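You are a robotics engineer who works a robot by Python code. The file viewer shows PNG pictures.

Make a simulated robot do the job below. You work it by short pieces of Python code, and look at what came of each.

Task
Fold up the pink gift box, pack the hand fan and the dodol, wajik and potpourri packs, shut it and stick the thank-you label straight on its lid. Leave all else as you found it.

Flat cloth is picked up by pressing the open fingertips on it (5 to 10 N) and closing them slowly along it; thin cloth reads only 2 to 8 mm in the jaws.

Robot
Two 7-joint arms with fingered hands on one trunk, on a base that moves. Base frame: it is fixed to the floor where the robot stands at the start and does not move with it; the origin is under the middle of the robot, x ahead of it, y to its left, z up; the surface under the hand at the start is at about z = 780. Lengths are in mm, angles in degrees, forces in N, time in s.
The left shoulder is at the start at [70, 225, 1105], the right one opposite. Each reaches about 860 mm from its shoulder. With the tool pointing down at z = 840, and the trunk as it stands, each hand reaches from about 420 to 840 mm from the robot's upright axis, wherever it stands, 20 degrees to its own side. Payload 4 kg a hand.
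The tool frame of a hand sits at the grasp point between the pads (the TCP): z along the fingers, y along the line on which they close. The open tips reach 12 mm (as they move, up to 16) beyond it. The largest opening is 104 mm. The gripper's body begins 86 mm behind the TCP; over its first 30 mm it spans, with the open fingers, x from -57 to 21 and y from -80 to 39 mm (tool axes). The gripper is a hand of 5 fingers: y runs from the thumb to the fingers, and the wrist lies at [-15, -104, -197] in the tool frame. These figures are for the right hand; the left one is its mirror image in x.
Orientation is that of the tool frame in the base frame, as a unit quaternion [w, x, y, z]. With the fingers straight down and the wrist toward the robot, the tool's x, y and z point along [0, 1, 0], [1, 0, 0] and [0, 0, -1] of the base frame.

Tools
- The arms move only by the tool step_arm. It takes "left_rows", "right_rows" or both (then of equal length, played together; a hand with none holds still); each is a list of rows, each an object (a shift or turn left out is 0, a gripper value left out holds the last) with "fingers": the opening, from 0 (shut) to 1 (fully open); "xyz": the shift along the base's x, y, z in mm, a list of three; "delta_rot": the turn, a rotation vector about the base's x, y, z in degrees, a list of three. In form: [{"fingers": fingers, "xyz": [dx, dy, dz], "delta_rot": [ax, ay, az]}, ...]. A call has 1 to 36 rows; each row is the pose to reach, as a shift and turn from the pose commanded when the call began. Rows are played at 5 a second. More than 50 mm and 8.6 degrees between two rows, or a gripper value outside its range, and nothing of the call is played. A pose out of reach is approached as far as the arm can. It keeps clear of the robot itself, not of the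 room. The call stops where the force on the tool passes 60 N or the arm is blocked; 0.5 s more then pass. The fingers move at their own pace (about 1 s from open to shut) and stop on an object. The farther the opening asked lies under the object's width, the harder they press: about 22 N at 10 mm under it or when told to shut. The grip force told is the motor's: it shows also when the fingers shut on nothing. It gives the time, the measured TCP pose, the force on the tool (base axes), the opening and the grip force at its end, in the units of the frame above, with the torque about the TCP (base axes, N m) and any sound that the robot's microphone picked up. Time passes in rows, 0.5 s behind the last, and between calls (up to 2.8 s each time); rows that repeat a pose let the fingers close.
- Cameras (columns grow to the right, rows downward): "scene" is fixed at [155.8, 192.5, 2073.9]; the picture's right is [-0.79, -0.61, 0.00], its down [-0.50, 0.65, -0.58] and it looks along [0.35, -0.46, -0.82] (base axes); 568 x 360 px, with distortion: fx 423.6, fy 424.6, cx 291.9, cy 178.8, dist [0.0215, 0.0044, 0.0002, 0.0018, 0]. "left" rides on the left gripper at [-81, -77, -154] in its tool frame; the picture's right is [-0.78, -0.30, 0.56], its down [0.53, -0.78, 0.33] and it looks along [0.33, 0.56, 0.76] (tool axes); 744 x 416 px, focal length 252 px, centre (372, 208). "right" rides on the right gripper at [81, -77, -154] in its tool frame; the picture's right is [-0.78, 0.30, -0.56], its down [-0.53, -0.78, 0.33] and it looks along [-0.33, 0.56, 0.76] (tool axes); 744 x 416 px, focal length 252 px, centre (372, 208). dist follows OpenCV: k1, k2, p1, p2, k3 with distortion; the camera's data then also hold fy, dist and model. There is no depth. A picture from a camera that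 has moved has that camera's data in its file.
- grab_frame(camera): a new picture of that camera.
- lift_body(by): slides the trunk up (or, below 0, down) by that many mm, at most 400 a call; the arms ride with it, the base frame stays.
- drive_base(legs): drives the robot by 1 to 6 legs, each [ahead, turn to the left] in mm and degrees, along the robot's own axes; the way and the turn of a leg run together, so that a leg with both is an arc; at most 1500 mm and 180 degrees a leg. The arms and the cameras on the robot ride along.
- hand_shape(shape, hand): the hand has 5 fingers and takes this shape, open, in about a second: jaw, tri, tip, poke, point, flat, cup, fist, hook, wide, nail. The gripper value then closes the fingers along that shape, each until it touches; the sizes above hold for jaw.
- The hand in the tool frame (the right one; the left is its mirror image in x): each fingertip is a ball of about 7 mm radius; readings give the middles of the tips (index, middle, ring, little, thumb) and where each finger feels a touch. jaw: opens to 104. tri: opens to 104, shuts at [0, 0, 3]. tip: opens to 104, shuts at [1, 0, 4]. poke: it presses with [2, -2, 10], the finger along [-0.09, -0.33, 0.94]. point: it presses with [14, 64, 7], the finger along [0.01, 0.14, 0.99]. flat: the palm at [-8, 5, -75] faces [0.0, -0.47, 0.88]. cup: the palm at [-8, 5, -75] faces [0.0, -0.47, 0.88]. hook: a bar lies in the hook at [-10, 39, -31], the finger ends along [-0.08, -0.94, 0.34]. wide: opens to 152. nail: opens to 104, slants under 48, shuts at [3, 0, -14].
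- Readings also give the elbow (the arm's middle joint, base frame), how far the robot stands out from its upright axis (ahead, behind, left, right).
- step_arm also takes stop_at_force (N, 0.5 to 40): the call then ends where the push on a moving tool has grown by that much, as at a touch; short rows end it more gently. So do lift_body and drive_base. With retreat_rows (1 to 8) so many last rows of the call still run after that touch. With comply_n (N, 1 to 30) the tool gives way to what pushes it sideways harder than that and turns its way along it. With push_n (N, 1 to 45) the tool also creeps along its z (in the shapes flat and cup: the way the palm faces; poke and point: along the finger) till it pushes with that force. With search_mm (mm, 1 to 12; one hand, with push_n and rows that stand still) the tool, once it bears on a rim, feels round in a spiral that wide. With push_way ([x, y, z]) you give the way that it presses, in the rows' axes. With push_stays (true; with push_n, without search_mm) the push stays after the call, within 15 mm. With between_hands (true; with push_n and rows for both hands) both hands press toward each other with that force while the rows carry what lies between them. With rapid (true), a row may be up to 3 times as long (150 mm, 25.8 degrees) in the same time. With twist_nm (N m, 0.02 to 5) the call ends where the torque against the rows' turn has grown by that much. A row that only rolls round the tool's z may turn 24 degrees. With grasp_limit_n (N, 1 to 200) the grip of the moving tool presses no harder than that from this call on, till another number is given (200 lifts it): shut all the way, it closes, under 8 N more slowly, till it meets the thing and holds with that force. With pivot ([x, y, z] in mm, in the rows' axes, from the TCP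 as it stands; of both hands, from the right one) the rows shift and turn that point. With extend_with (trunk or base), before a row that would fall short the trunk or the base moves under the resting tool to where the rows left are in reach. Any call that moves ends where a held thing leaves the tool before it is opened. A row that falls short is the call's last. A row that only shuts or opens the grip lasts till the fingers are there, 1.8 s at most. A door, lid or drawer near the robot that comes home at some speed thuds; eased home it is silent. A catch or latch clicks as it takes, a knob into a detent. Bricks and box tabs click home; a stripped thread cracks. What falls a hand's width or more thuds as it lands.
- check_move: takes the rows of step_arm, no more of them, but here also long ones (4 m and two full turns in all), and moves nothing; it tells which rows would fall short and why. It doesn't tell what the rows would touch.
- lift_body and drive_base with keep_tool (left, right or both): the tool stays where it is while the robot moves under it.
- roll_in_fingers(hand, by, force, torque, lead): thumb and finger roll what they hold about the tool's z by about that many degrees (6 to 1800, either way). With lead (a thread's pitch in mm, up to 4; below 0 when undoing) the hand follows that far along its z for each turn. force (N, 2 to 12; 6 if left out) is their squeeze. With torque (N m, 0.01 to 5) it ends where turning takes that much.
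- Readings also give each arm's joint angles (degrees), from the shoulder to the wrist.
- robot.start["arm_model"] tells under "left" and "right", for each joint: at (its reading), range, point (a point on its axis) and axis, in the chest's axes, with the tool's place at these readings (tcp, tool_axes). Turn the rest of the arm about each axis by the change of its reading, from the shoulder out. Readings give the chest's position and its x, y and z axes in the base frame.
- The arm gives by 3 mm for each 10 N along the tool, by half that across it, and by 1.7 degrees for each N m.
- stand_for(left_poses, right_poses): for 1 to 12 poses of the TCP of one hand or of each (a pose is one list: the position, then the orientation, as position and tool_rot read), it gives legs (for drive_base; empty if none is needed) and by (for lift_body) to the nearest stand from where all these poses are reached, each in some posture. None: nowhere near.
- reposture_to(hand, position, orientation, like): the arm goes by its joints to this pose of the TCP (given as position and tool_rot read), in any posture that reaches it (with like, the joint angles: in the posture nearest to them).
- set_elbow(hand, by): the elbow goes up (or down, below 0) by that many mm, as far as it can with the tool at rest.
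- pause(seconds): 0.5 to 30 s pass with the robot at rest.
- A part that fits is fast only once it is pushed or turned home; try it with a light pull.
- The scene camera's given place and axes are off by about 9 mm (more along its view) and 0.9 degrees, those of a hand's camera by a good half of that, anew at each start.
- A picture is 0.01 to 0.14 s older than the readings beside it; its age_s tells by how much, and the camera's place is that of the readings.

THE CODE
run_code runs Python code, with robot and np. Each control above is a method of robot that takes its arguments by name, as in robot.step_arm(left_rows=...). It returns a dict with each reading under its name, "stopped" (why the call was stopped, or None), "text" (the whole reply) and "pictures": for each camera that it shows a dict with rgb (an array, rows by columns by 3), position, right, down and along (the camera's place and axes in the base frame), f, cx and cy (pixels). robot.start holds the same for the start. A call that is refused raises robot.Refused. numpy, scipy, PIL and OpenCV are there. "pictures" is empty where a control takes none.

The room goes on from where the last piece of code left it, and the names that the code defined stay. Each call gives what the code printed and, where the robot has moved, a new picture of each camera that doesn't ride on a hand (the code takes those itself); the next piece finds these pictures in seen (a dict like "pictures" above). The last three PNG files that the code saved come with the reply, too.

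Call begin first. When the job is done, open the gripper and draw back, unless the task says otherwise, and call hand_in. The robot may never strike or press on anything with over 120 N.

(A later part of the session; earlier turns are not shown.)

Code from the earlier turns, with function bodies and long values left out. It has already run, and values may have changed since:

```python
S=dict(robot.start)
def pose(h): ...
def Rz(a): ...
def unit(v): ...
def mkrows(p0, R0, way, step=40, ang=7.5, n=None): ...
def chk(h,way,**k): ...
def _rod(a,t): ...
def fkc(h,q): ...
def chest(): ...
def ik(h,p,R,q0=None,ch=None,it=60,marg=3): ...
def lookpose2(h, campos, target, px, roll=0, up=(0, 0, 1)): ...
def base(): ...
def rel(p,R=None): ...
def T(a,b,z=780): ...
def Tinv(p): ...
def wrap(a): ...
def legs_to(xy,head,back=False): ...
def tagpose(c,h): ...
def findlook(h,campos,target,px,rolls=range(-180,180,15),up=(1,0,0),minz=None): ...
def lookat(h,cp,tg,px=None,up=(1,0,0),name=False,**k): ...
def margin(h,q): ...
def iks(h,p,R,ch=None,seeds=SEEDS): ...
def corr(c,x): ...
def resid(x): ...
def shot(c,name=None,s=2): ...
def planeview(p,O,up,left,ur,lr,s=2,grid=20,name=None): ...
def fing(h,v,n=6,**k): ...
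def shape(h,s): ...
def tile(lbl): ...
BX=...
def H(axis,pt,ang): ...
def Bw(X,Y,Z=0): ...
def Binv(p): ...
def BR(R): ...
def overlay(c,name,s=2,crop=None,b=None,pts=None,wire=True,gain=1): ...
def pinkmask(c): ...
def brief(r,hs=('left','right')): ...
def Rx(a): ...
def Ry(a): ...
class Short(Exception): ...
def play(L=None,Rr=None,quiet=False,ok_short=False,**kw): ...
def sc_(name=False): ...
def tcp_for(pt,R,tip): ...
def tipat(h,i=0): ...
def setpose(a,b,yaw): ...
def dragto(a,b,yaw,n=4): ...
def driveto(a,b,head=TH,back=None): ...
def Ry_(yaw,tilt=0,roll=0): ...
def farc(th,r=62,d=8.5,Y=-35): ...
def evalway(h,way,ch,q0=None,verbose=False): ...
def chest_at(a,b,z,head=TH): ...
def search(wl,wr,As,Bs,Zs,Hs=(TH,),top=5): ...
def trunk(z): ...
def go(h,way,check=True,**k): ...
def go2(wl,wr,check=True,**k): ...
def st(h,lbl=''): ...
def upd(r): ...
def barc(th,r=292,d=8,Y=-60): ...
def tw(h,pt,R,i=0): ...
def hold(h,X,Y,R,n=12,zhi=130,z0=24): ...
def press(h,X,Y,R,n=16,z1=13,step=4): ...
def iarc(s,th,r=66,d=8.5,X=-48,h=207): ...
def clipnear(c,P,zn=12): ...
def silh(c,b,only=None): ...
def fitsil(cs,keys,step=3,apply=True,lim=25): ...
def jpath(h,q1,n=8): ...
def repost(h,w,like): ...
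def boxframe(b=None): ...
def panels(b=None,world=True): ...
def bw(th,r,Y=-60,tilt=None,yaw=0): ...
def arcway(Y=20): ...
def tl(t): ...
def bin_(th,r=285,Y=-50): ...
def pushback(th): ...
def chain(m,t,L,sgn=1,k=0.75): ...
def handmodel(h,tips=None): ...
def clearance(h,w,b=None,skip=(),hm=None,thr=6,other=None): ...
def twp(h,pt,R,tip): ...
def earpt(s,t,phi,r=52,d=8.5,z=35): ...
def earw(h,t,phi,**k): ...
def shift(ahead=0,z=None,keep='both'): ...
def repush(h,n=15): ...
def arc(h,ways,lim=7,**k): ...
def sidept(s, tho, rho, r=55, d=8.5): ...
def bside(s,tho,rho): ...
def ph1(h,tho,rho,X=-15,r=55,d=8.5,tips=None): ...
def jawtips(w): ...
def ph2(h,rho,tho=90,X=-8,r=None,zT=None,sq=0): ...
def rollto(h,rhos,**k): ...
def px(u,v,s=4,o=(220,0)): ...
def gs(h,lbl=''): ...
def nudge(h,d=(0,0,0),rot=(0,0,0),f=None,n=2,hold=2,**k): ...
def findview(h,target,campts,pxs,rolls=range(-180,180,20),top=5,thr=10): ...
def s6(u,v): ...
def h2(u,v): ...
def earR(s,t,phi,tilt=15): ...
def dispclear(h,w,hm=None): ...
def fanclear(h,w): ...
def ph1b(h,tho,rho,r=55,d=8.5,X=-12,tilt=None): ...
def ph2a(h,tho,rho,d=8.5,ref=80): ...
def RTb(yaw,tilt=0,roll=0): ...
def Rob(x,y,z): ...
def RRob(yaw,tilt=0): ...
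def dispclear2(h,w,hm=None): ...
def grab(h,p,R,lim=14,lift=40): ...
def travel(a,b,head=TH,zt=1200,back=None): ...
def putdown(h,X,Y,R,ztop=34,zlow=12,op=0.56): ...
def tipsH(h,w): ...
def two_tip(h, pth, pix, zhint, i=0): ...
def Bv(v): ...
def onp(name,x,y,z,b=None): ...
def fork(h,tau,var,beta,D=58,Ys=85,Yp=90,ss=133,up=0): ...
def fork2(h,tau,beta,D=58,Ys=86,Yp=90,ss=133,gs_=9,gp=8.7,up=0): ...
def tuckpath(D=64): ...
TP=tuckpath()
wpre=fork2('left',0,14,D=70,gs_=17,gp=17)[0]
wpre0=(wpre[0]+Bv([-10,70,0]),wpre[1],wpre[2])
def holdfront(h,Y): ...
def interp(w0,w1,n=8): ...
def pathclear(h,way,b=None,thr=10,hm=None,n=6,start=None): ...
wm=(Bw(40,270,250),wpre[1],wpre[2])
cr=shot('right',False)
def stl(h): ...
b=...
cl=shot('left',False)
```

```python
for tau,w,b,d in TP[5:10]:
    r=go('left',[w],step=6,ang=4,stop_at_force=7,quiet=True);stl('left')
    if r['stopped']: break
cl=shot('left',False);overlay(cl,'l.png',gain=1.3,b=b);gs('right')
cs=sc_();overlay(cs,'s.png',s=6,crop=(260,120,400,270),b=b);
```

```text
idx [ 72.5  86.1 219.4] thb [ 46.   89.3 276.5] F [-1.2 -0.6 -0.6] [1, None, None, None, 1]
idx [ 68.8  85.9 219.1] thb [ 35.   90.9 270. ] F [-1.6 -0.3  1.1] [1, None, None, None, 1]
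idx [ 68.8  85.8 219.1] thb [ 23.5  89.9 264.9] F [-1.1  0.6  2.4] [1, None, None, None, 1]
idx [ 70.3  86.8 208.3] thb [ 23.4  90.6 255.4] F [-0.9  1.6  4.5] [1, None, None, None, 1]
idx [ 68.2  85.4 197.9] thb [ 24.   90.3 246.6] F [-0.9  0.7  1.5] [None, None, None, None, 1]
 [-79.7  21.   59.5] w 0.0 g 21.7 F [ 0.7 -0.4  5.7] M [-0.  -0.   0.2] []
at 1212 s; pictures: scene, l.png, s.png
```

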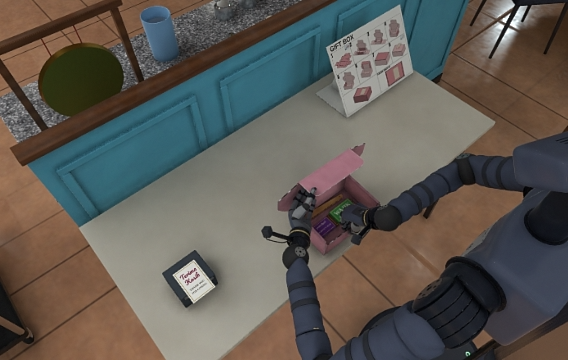

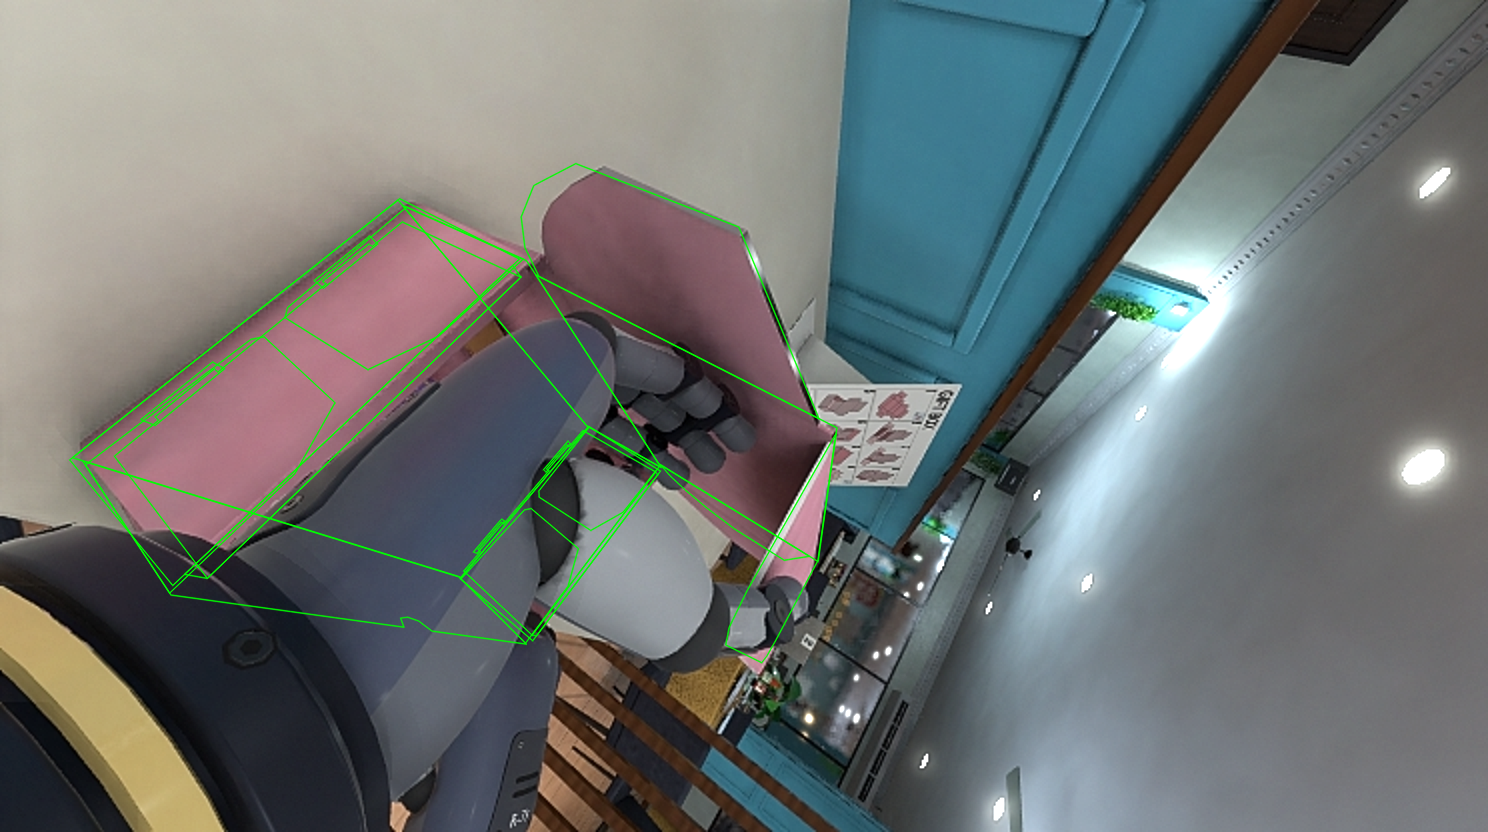

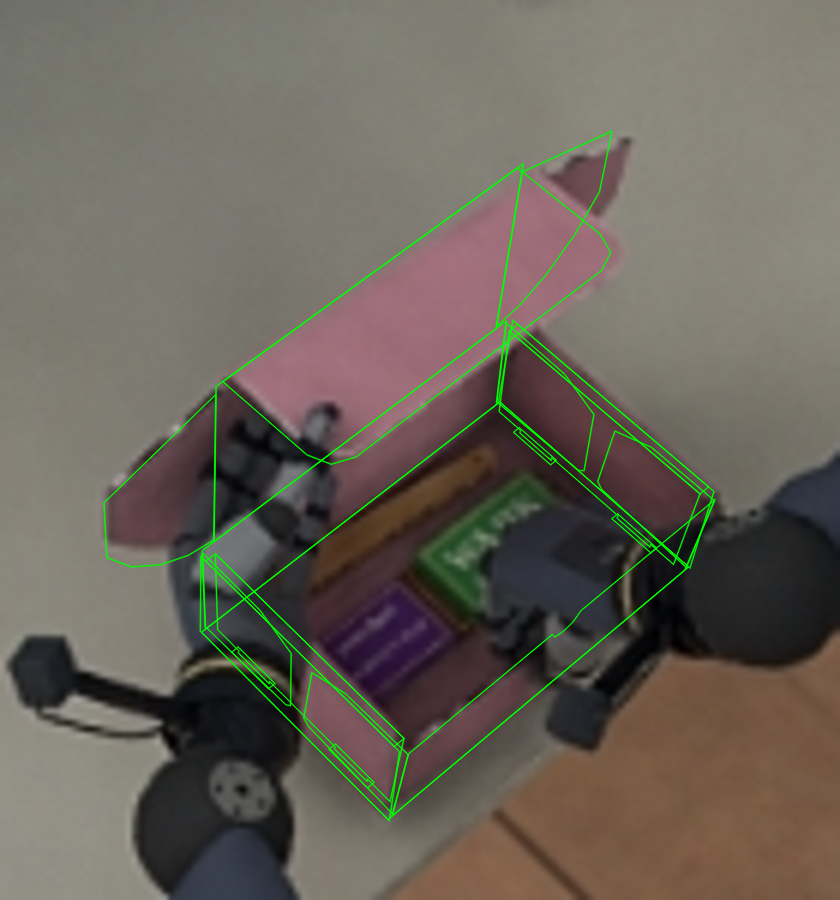

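```python
cr=shot('right',False)
BX['tuck']=85
fitsil([cl,cr,cs],['x','y','yaw','B','lid','tuck'])
fitsil([cl,cr,cs],['x','y','yaw','B','lid','tuck','F','fL'],step=2)
overlay(cl,'l.png',gain=1.3);overlay(cr,'r.png',gain=1.3);overlay(cs,'s.png',s=6,crop=(260,120,400,270));
stl('left')
```

```text
fit {'x': 488.7, 'y': -492.5, 'yaw': -13.7, 'B': 89.7, 'lid': 0.7, 'tuck': 87.3} 12605 8122
fit {'x': 488.7, 'y': -492.5, 'yaw': -13.7, 'B': 89.6, 'lid': 0.7, 'tuck': 87.3, 'F': 86.9, 'fL': 0.1} 8122 8116
idx [ 65.3  89.6 197.9] thb [ 20.9  92.6 246.6] F [-0.9  0.7  1.5] [None, None, None, None, 1]
at 1212 s; pictures: l.png, r.png, s.png
```

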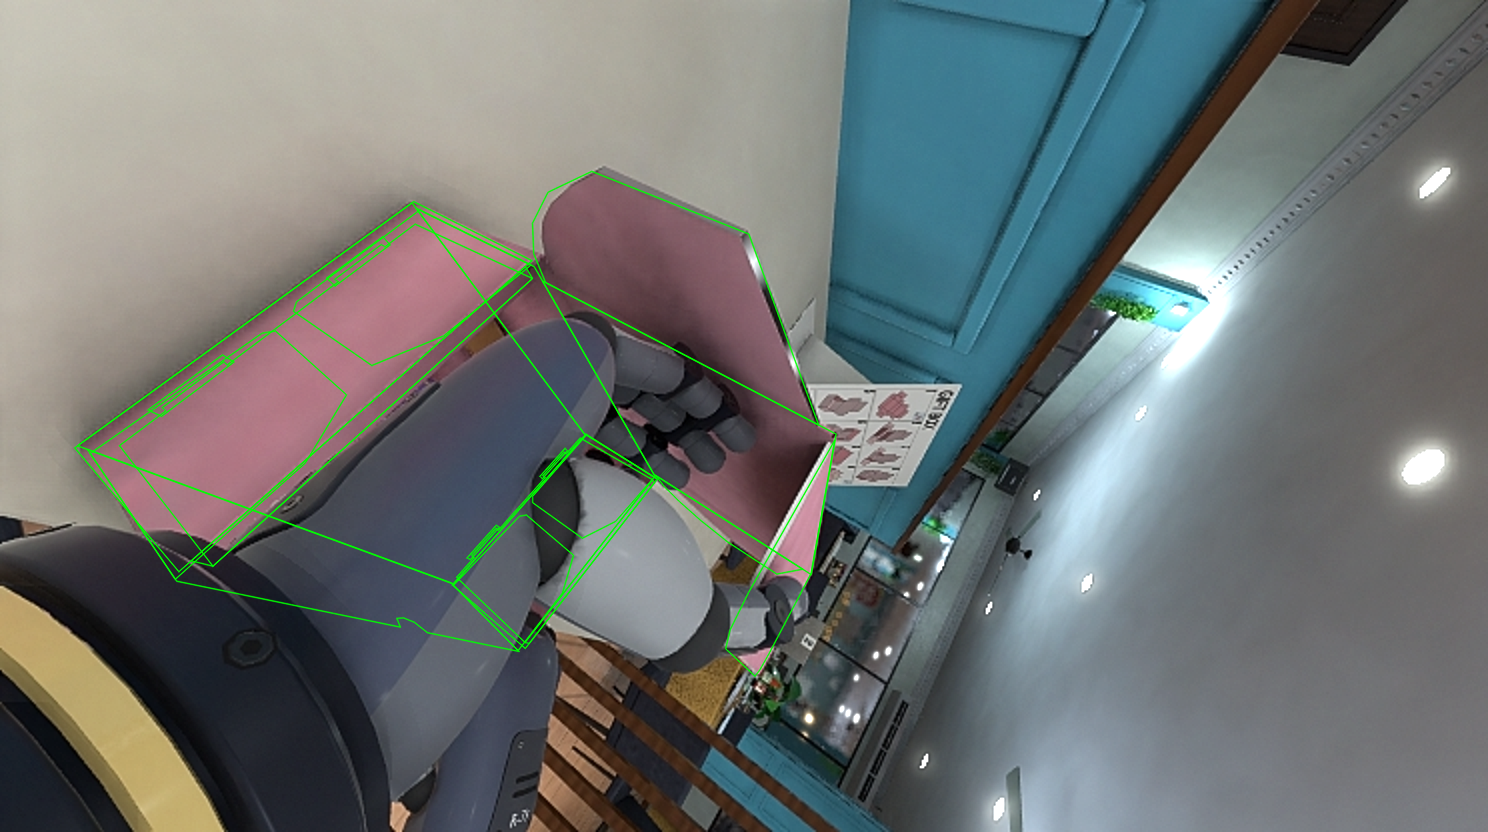

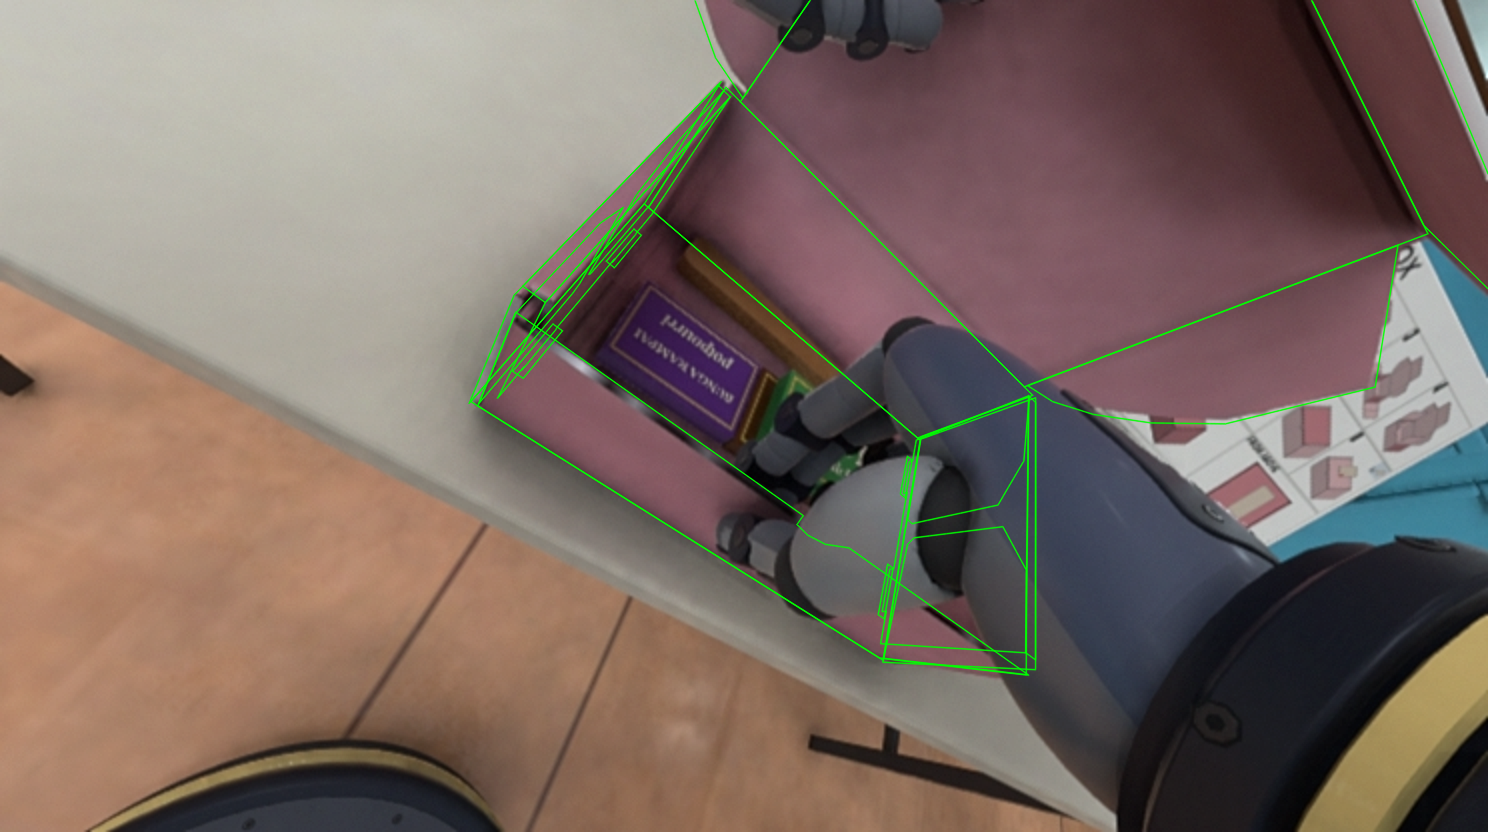

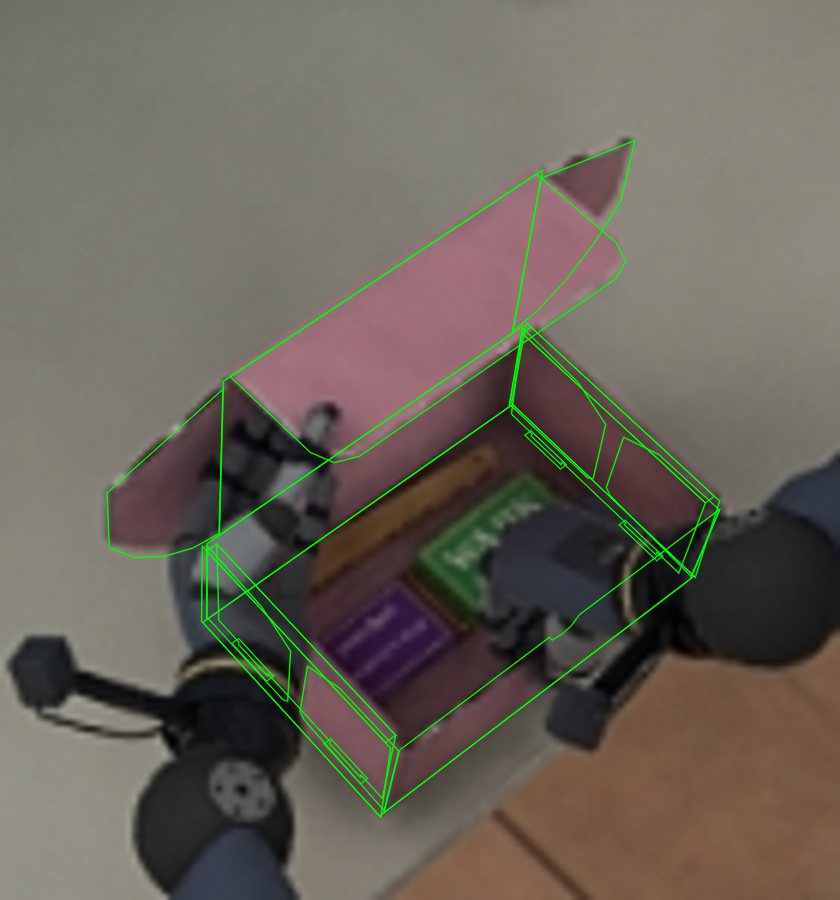

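```python
p,R=pose('left')
r=go('left',[(p+Bv([0,0,-8]),R),(p+Bv([0.5,0,-16]),R)],step=4,stop_at_force=6,quiet=True,hold=1);stl('left')
cl=shot('left',False);cr=shot('right',False);cs=sc_();BX['tuck']=102
fitsil([cl,cr,cs],['B','lid','tuck'],step=2)
overlay(cl,'l.png',gain=1.3);
```

```text
idx [ 65.6  88.  180.4] thb [ 21.3  91.2 226. ] F [-0.3  1.5  3.3] [None, None, None, None, 1]
fit {'B': 86.4, 'lid': 6.5, 'tuck': 99.7} 9321 9083
at 1213 s; pictures: scene, l.png
```

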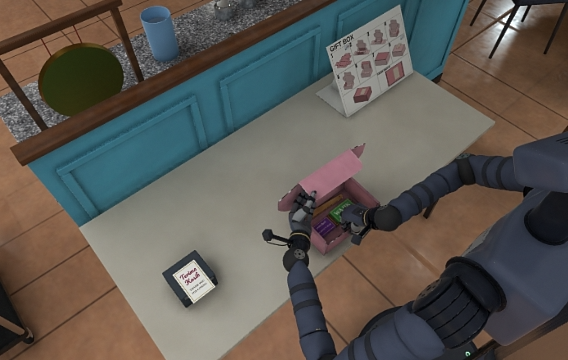

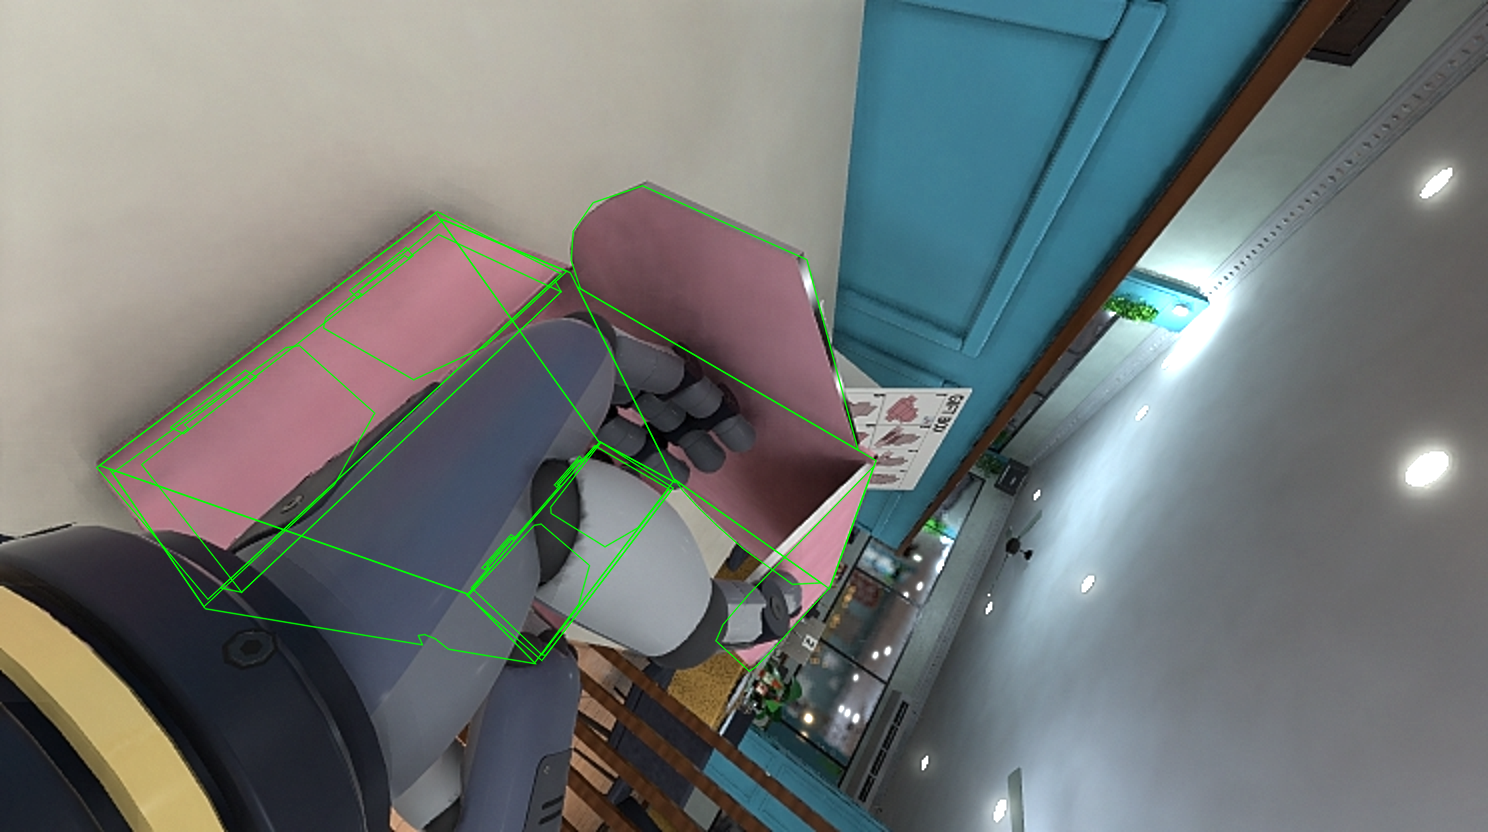

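```python
p,R=pose('left')
r=go('left',[(p+Bv([-1,0,20]),R),(p+Bv([-4,0,42]),R,0.52)],step=7,stop_at_force=6,quiet=True,hold=1);stl('left')
p,R=pose('left')
r=go('left',[(p+Bv([-12,40,2]),R),(p+Bv([-35,110,0]),R)],step=10,stop_at_force=5,quiet=True,hold=1);stl('left')
cl=shot('left',False);cr=shot('right',False);cs=sc_();BX['tuck']=70
fitsil([cl,cr,cs],['x','y','yaw','B','lid','tuck'],step=2)
overlay(cl,'l.png',gain=1.3);gs('right')
```

```text
idx [ 61.7  87.  220.4] thb [ 13.4  89.1 271.3] F [-0.1  0.1  0.3] []
idx [ 29.  197.1 218.7] thb [-18.9 199.2 268.9] F [-0.5  0.3 -0.7] []
fit {'x': 488.9, 'y': -492.2, 'yaw': -13.8, 'B': 85.6, 'lid': 4.0, 'tuck': 73.3} 9248 7622
 [-80.2  20.4  59.3] w 0.0 g 23.2 F [1.1 1.4 5. ] M [0.  0.  0.2] []
at 1221 s; pictures: scene, l.png
```

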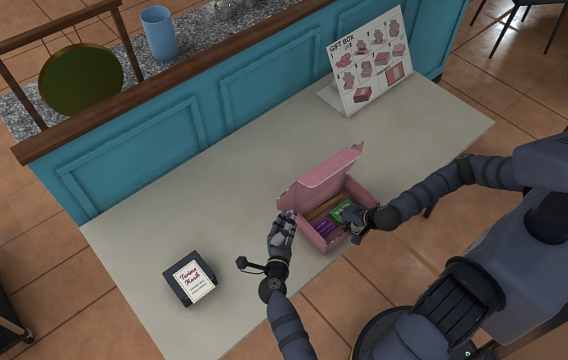

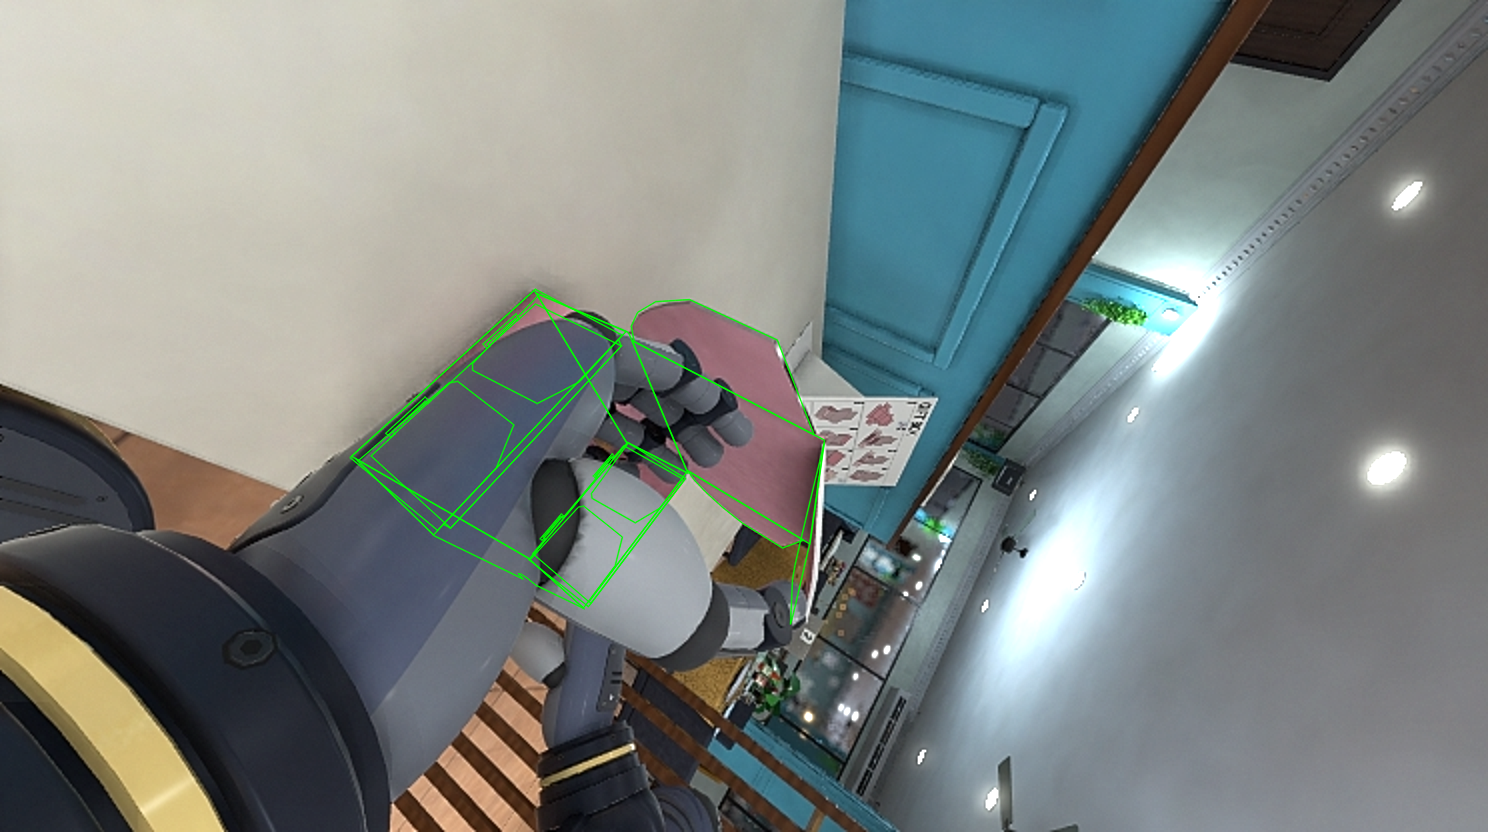

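```python
BX['tuck']=70
def Rside(h,beta=0,gam=0,roll=0):
    # handshake: z inward, y to the back; beta: z swung to the back; gam: z dips; roll: fingers go up (+)
    sg=1 if h=='left' else -1
    z=np.array([0,-sg,0.]);y=np.array([1.,0,0]);R=np.array([np.cross(y,z),y,z]).T
    return Rz(BX['yaw'])@Rz(sg*beta)@Rx(sg*gam)@Ry(-roll)@R
def flapw(h,phi,R,f=0.85,s=68,d=56,g=8.7,i=0,b=None):
    sg=1 if h=='left' else -1;k='f'+h[0].upper();b=dict(b or BX);b[k]=phi
    return (onp(k,160+s,sg*(109.5+d),-g,b)-R@tipsH(h,f*104)[i],R,f),b
print(Rz(-BX['yaw'])@Rside('left',10,10,0))
for beta0,beta1,gam,roll in ((-10,10,10,0),(0,20,20,0),(-10,20,30,0),(0,0,20,-20),(10,10,20,20)):
    print(beta0,beta1,gam,roll)
    W=[]
    for phi in (0,25,50,75,100):
        w,b=flapw('left',phi,Rside('left',beta0+(beta1-beta0)*phi/100,gam,roll));W.append(w)
        print('  ',phi,clearance('left',w,b,hm=handmodel('left',jawtips(w[2]*104)),thr=4,other=('right',pose('right'),None)))
    print('  reach',evalway('left',W,chest(),q0=S['left_joint angles']))
```

```text
[[-0.   1.   0.2]
 [ 0.2  0.2 -1. ]
 [-1.   0.  -0.2]]
-10 10 10 0
   0 idxT/fL:0 midT/fL:1
   25 idxT/fL:0 midT/fL:1
   50 idxT/fL:0 midT/fL:2
   75 idxT/fL:0 midT/fL:2
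   100 idxT/fL:0 midT/fL:2
  reach (np.float64(32.91116225046426), np.float64(975.6968920807244))
0 20 20 0
   0 idxT/fL:0 midT/fL:0 idx/fL:2
   25 idxT/fL:0 midT/fL:2
   50 idxT/fL:0 midT/fL:4
   75 idxT/fL:0
   100 idxT/fL:0
  reach (np.float64(34.446520197878925), np.float64(986.6048344285799))
-10 20 30 0
   0 idxT/fL:0 midT/fL:2
   25 idxT/fL:0 midT/fL:4
   50 idxT/fL:0
   75 idxT/fL:0
   100 idxT/fL:0
  reach (np.float64(29.584379712463857), np.float64(983.9887820377184))
0 0 20 -20
   0 midT/fL:-5 idxT/fL:0 ringT/fL:1 idx/fL:2 mid/fL:3
   25 midT/fL:-3 idxT/fL:0
   50 midT/fL:0 idxT/fL:0
   75 idxT/fL:0 midT/fL:3
   100 idxT/fL:0
  reach (np.float64(39.12501794518883), np.float64(1056.421436313318))
10 10 20 20
   0 idx/fL:-1 idxT/fL:-1
   25 idxT/fL:0
   50 idxT/fL:0
   75 idxT/fL:0
   100 idxT/fL:0
  reach (np.float64(45.568292316702085), np.float64(963.8242640502428))
at 1221 s; pictures: none, as the robot has not moved
```

```python
nudge('right',(0,0,-1.5),f=0)
def flapR(h,phi): return Rside(h,-5+20*phi/100,25,5)
w0,_=flapw('left',0,flapR('left',0),g=19)
wa=(w0[0]+Bv([0,55,0]),w0[1],w0[2])
wm=(Bw(20,260,200),w0[1],w0[2])
print(pathclear('left',[wm,wa,w0],hm=handmodel('left',jawtips(88)),thr=6))
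go('left',[wm,wa],quiet=True)
go('left',[w0],step=12,stop_at_force=3,quiet=True,hold=1);stl('left')
cl=shot('left',False);overlay(cl,'l0.png',gain=1.3);
for phi in (0,12,25,37,50):
    w,b=flapw('left',phi,flapR('left',phi))
    r=go('left',[w],step=5,stop_at_force=6,quiet=True);stl('left')
    if r['stopped']: break
cl=shot('left',False);overlay(cl,'l.png',gain=1.3,b=b);gs('right')
cr=shot('right',False);overlay(cr,'r.png',gain=1.3,b=b);
```

```text
[-80.2  20.5  59.3] w 0.0 g 22.1 F [0.7 1.5 5.1] M [-0.  -0.   0.2] []
0
idx [100.  164.4 151.9] thb [ -1.4 179.8 138.8] F [ 0.4  0.4 -0.4] []
idx [ 94.1 165.4 152.7] thb [ -7.1 181.6 139. ] F [-1.  -1.2 -0.7] []
t=1230.0 stop=
 l B=[ 30.7 175.1 143.5] F(B)=[0.6 0.5 0.4] w=89.7 g=0.0 touch=[[-7.1, 45.8, 4.0], None, None, None, None] q=[16, 35, -15, 79, 106, -52, -8]
  heard: click, click
idx [ 82.2 164.4 151.5] thb [-20.9 176.6 138.4] F [0.6 0.5 0.4] [1, None, None, None, None]
t=1231.1 stop=
 l B=[ 17.9 171.6 144.4] F(B)=[ 1.5  0.5 -0.6] w=89.2 g=0.1 touch=[[-7.8, 46.0, 4.6], None, None, None, None] q=[12, 36, -14, 84, 105, -48, -5]
  heard: click, click
idx [ 68.5 163.7 151.7] thb [-33.8 170.8 139.7] F [ 1.5  0.5 -0.6] [1, None, None, None, None]
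idx [ 56.3 159.2 152.3] thb [-46.2 161.5 139.9] F [1.6 0.8 0.2] [1, 1, None, None, None]
idx [ 46.3 155.7 152.3] thb [-56.1 152.5 139.3] F [1.6 2.9 0.4] [1, 1, None, None, None]
 [-80.1  16.6  60.2] w 0.0 g 21.8 F [-1.6 -1.1  7. ] M [-0.1 -0.   0.2] []
at 1233 s; pictures: scene, l0.png, l.png, r.png
```

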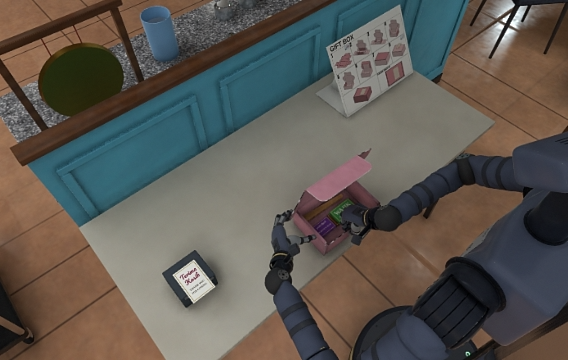

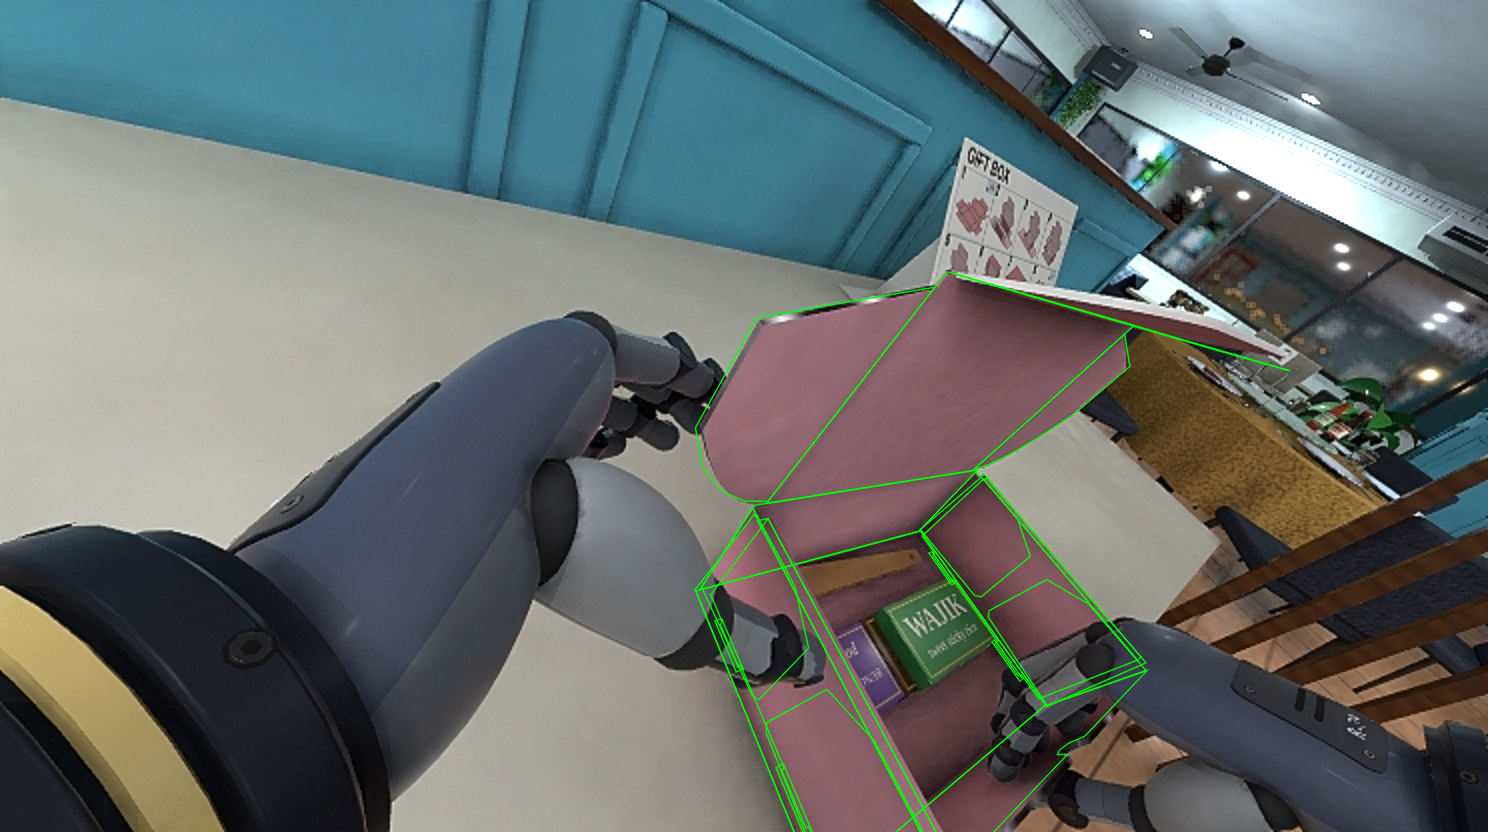

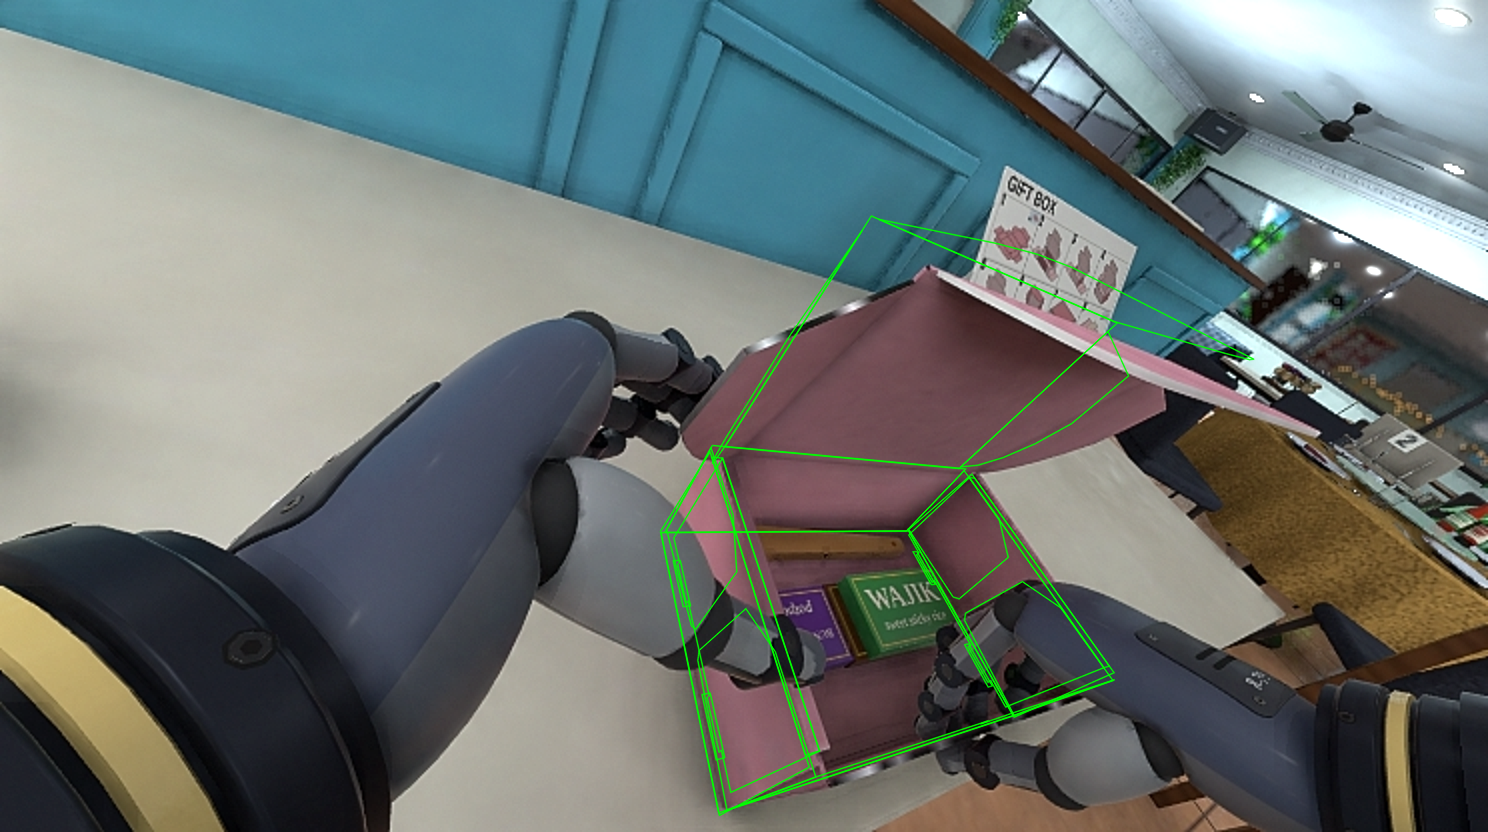

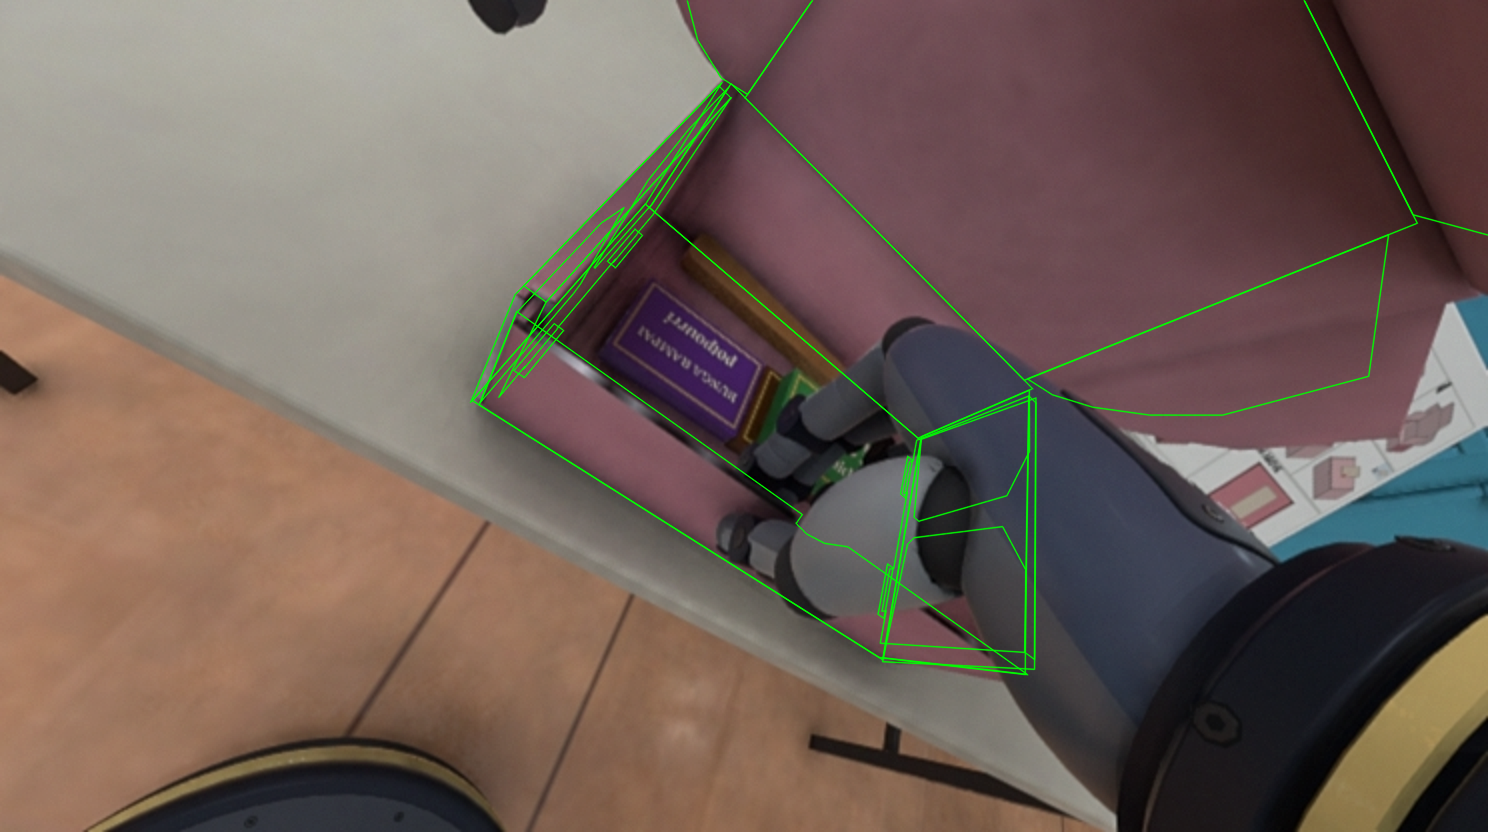

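```python
cs=sc_();BX.update(lid=18,fL=28,B=89)
fitsil([cl,cr,cs],['B','lid','tuck','fL'],step=4)
fitsil([cl,cr,cs],['x','y','yaw','B','lid','tuck','fL','F'],step=2)
overlay(cl,'l.png',gain=1.3);overlay(cs,'s.png',s=6,crop=(260,120,400,270));
```

```text
fit {'B': 91.8, 'lid': 9.7, 'tuck': 72.9, 'fL': 25.4} 15305 11477
fit {'x': 486.5, 'y': -492.2, 'yaw': -14.2, 'B': 91.7, 'lid': 8.9, 'tuck': 74.2, 'fL': 25.3, 'F': 89.0} 11477 11035
at 1233 s; pictures: l.png, s.png
```

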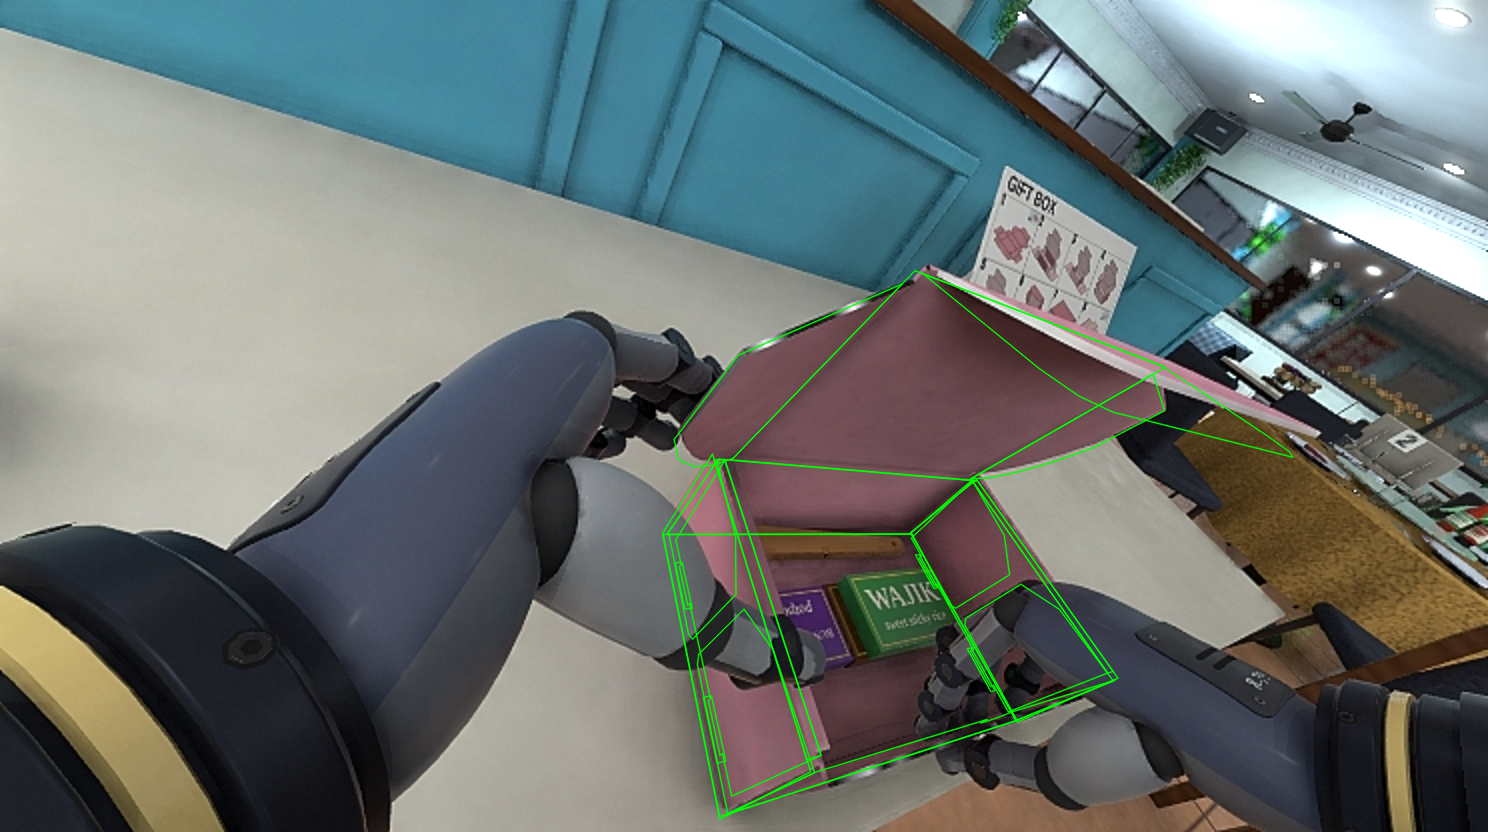

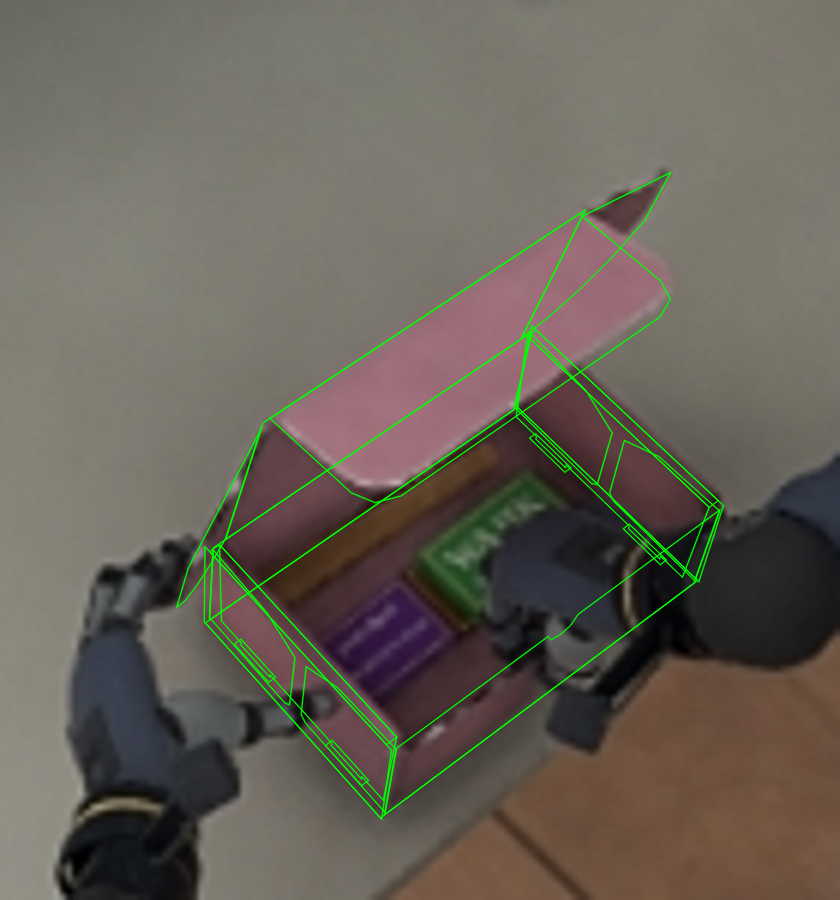

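```python
BX.update(tuck=67,B=90,x=487.8,yaw=-13.9)
def fl_to(h,pt,phi,f=0.85):
    R=flapR(h,phi);return (Bw(*pt)-R@tipsH(h,f*104)[0],R,f)
for pt,phi in (((37,147,151),60),((30,138,151),70),((26,129,151),80)):
    r=go('left',[fl_to('left',pt,phi)],step=4,stop_at_force=5,quiet=True);stl('left')
    if r['stopped']: break
cl=shot('left',False);cr=shot('right',False);cs=sc_();BX.update(lid=8,fL=70)
fitsil([cl,cr,cs],['B','lid','fL'],step=4)
overlay(cl,'l.png',gain=1.3);overlay(cs,'s.png',s=6,crop=(260,120,400,270));gs('right')
```

```text
idx [ 38.2 143.4 151.3] thb [-63.3 138.4 138.3] F [2.1 1.9 0.2] [1, None, None, None, None]
idx [ 28.3 138.9 150. ] thb [-73.  129.9 136.9] F [1.4 1.6 0. ] [1, None, None, None, None]
idx [ 25.  128.7 151.2] thb [-76.1 116.  139.2] F [ 1.7  2.5 -0.6] [1, None, None, None, None]
fit {'B': 94.5, 'lid': 4.4, 'fL': 76.8} 14666 12579
 [-79.2  17.7  60. ] w 0.0 g 22.2 F [-3.3 -0.6  6.7] M [0.  0.  0.1] []
at 1237 s; pictures: scene, l.png, s.png
```

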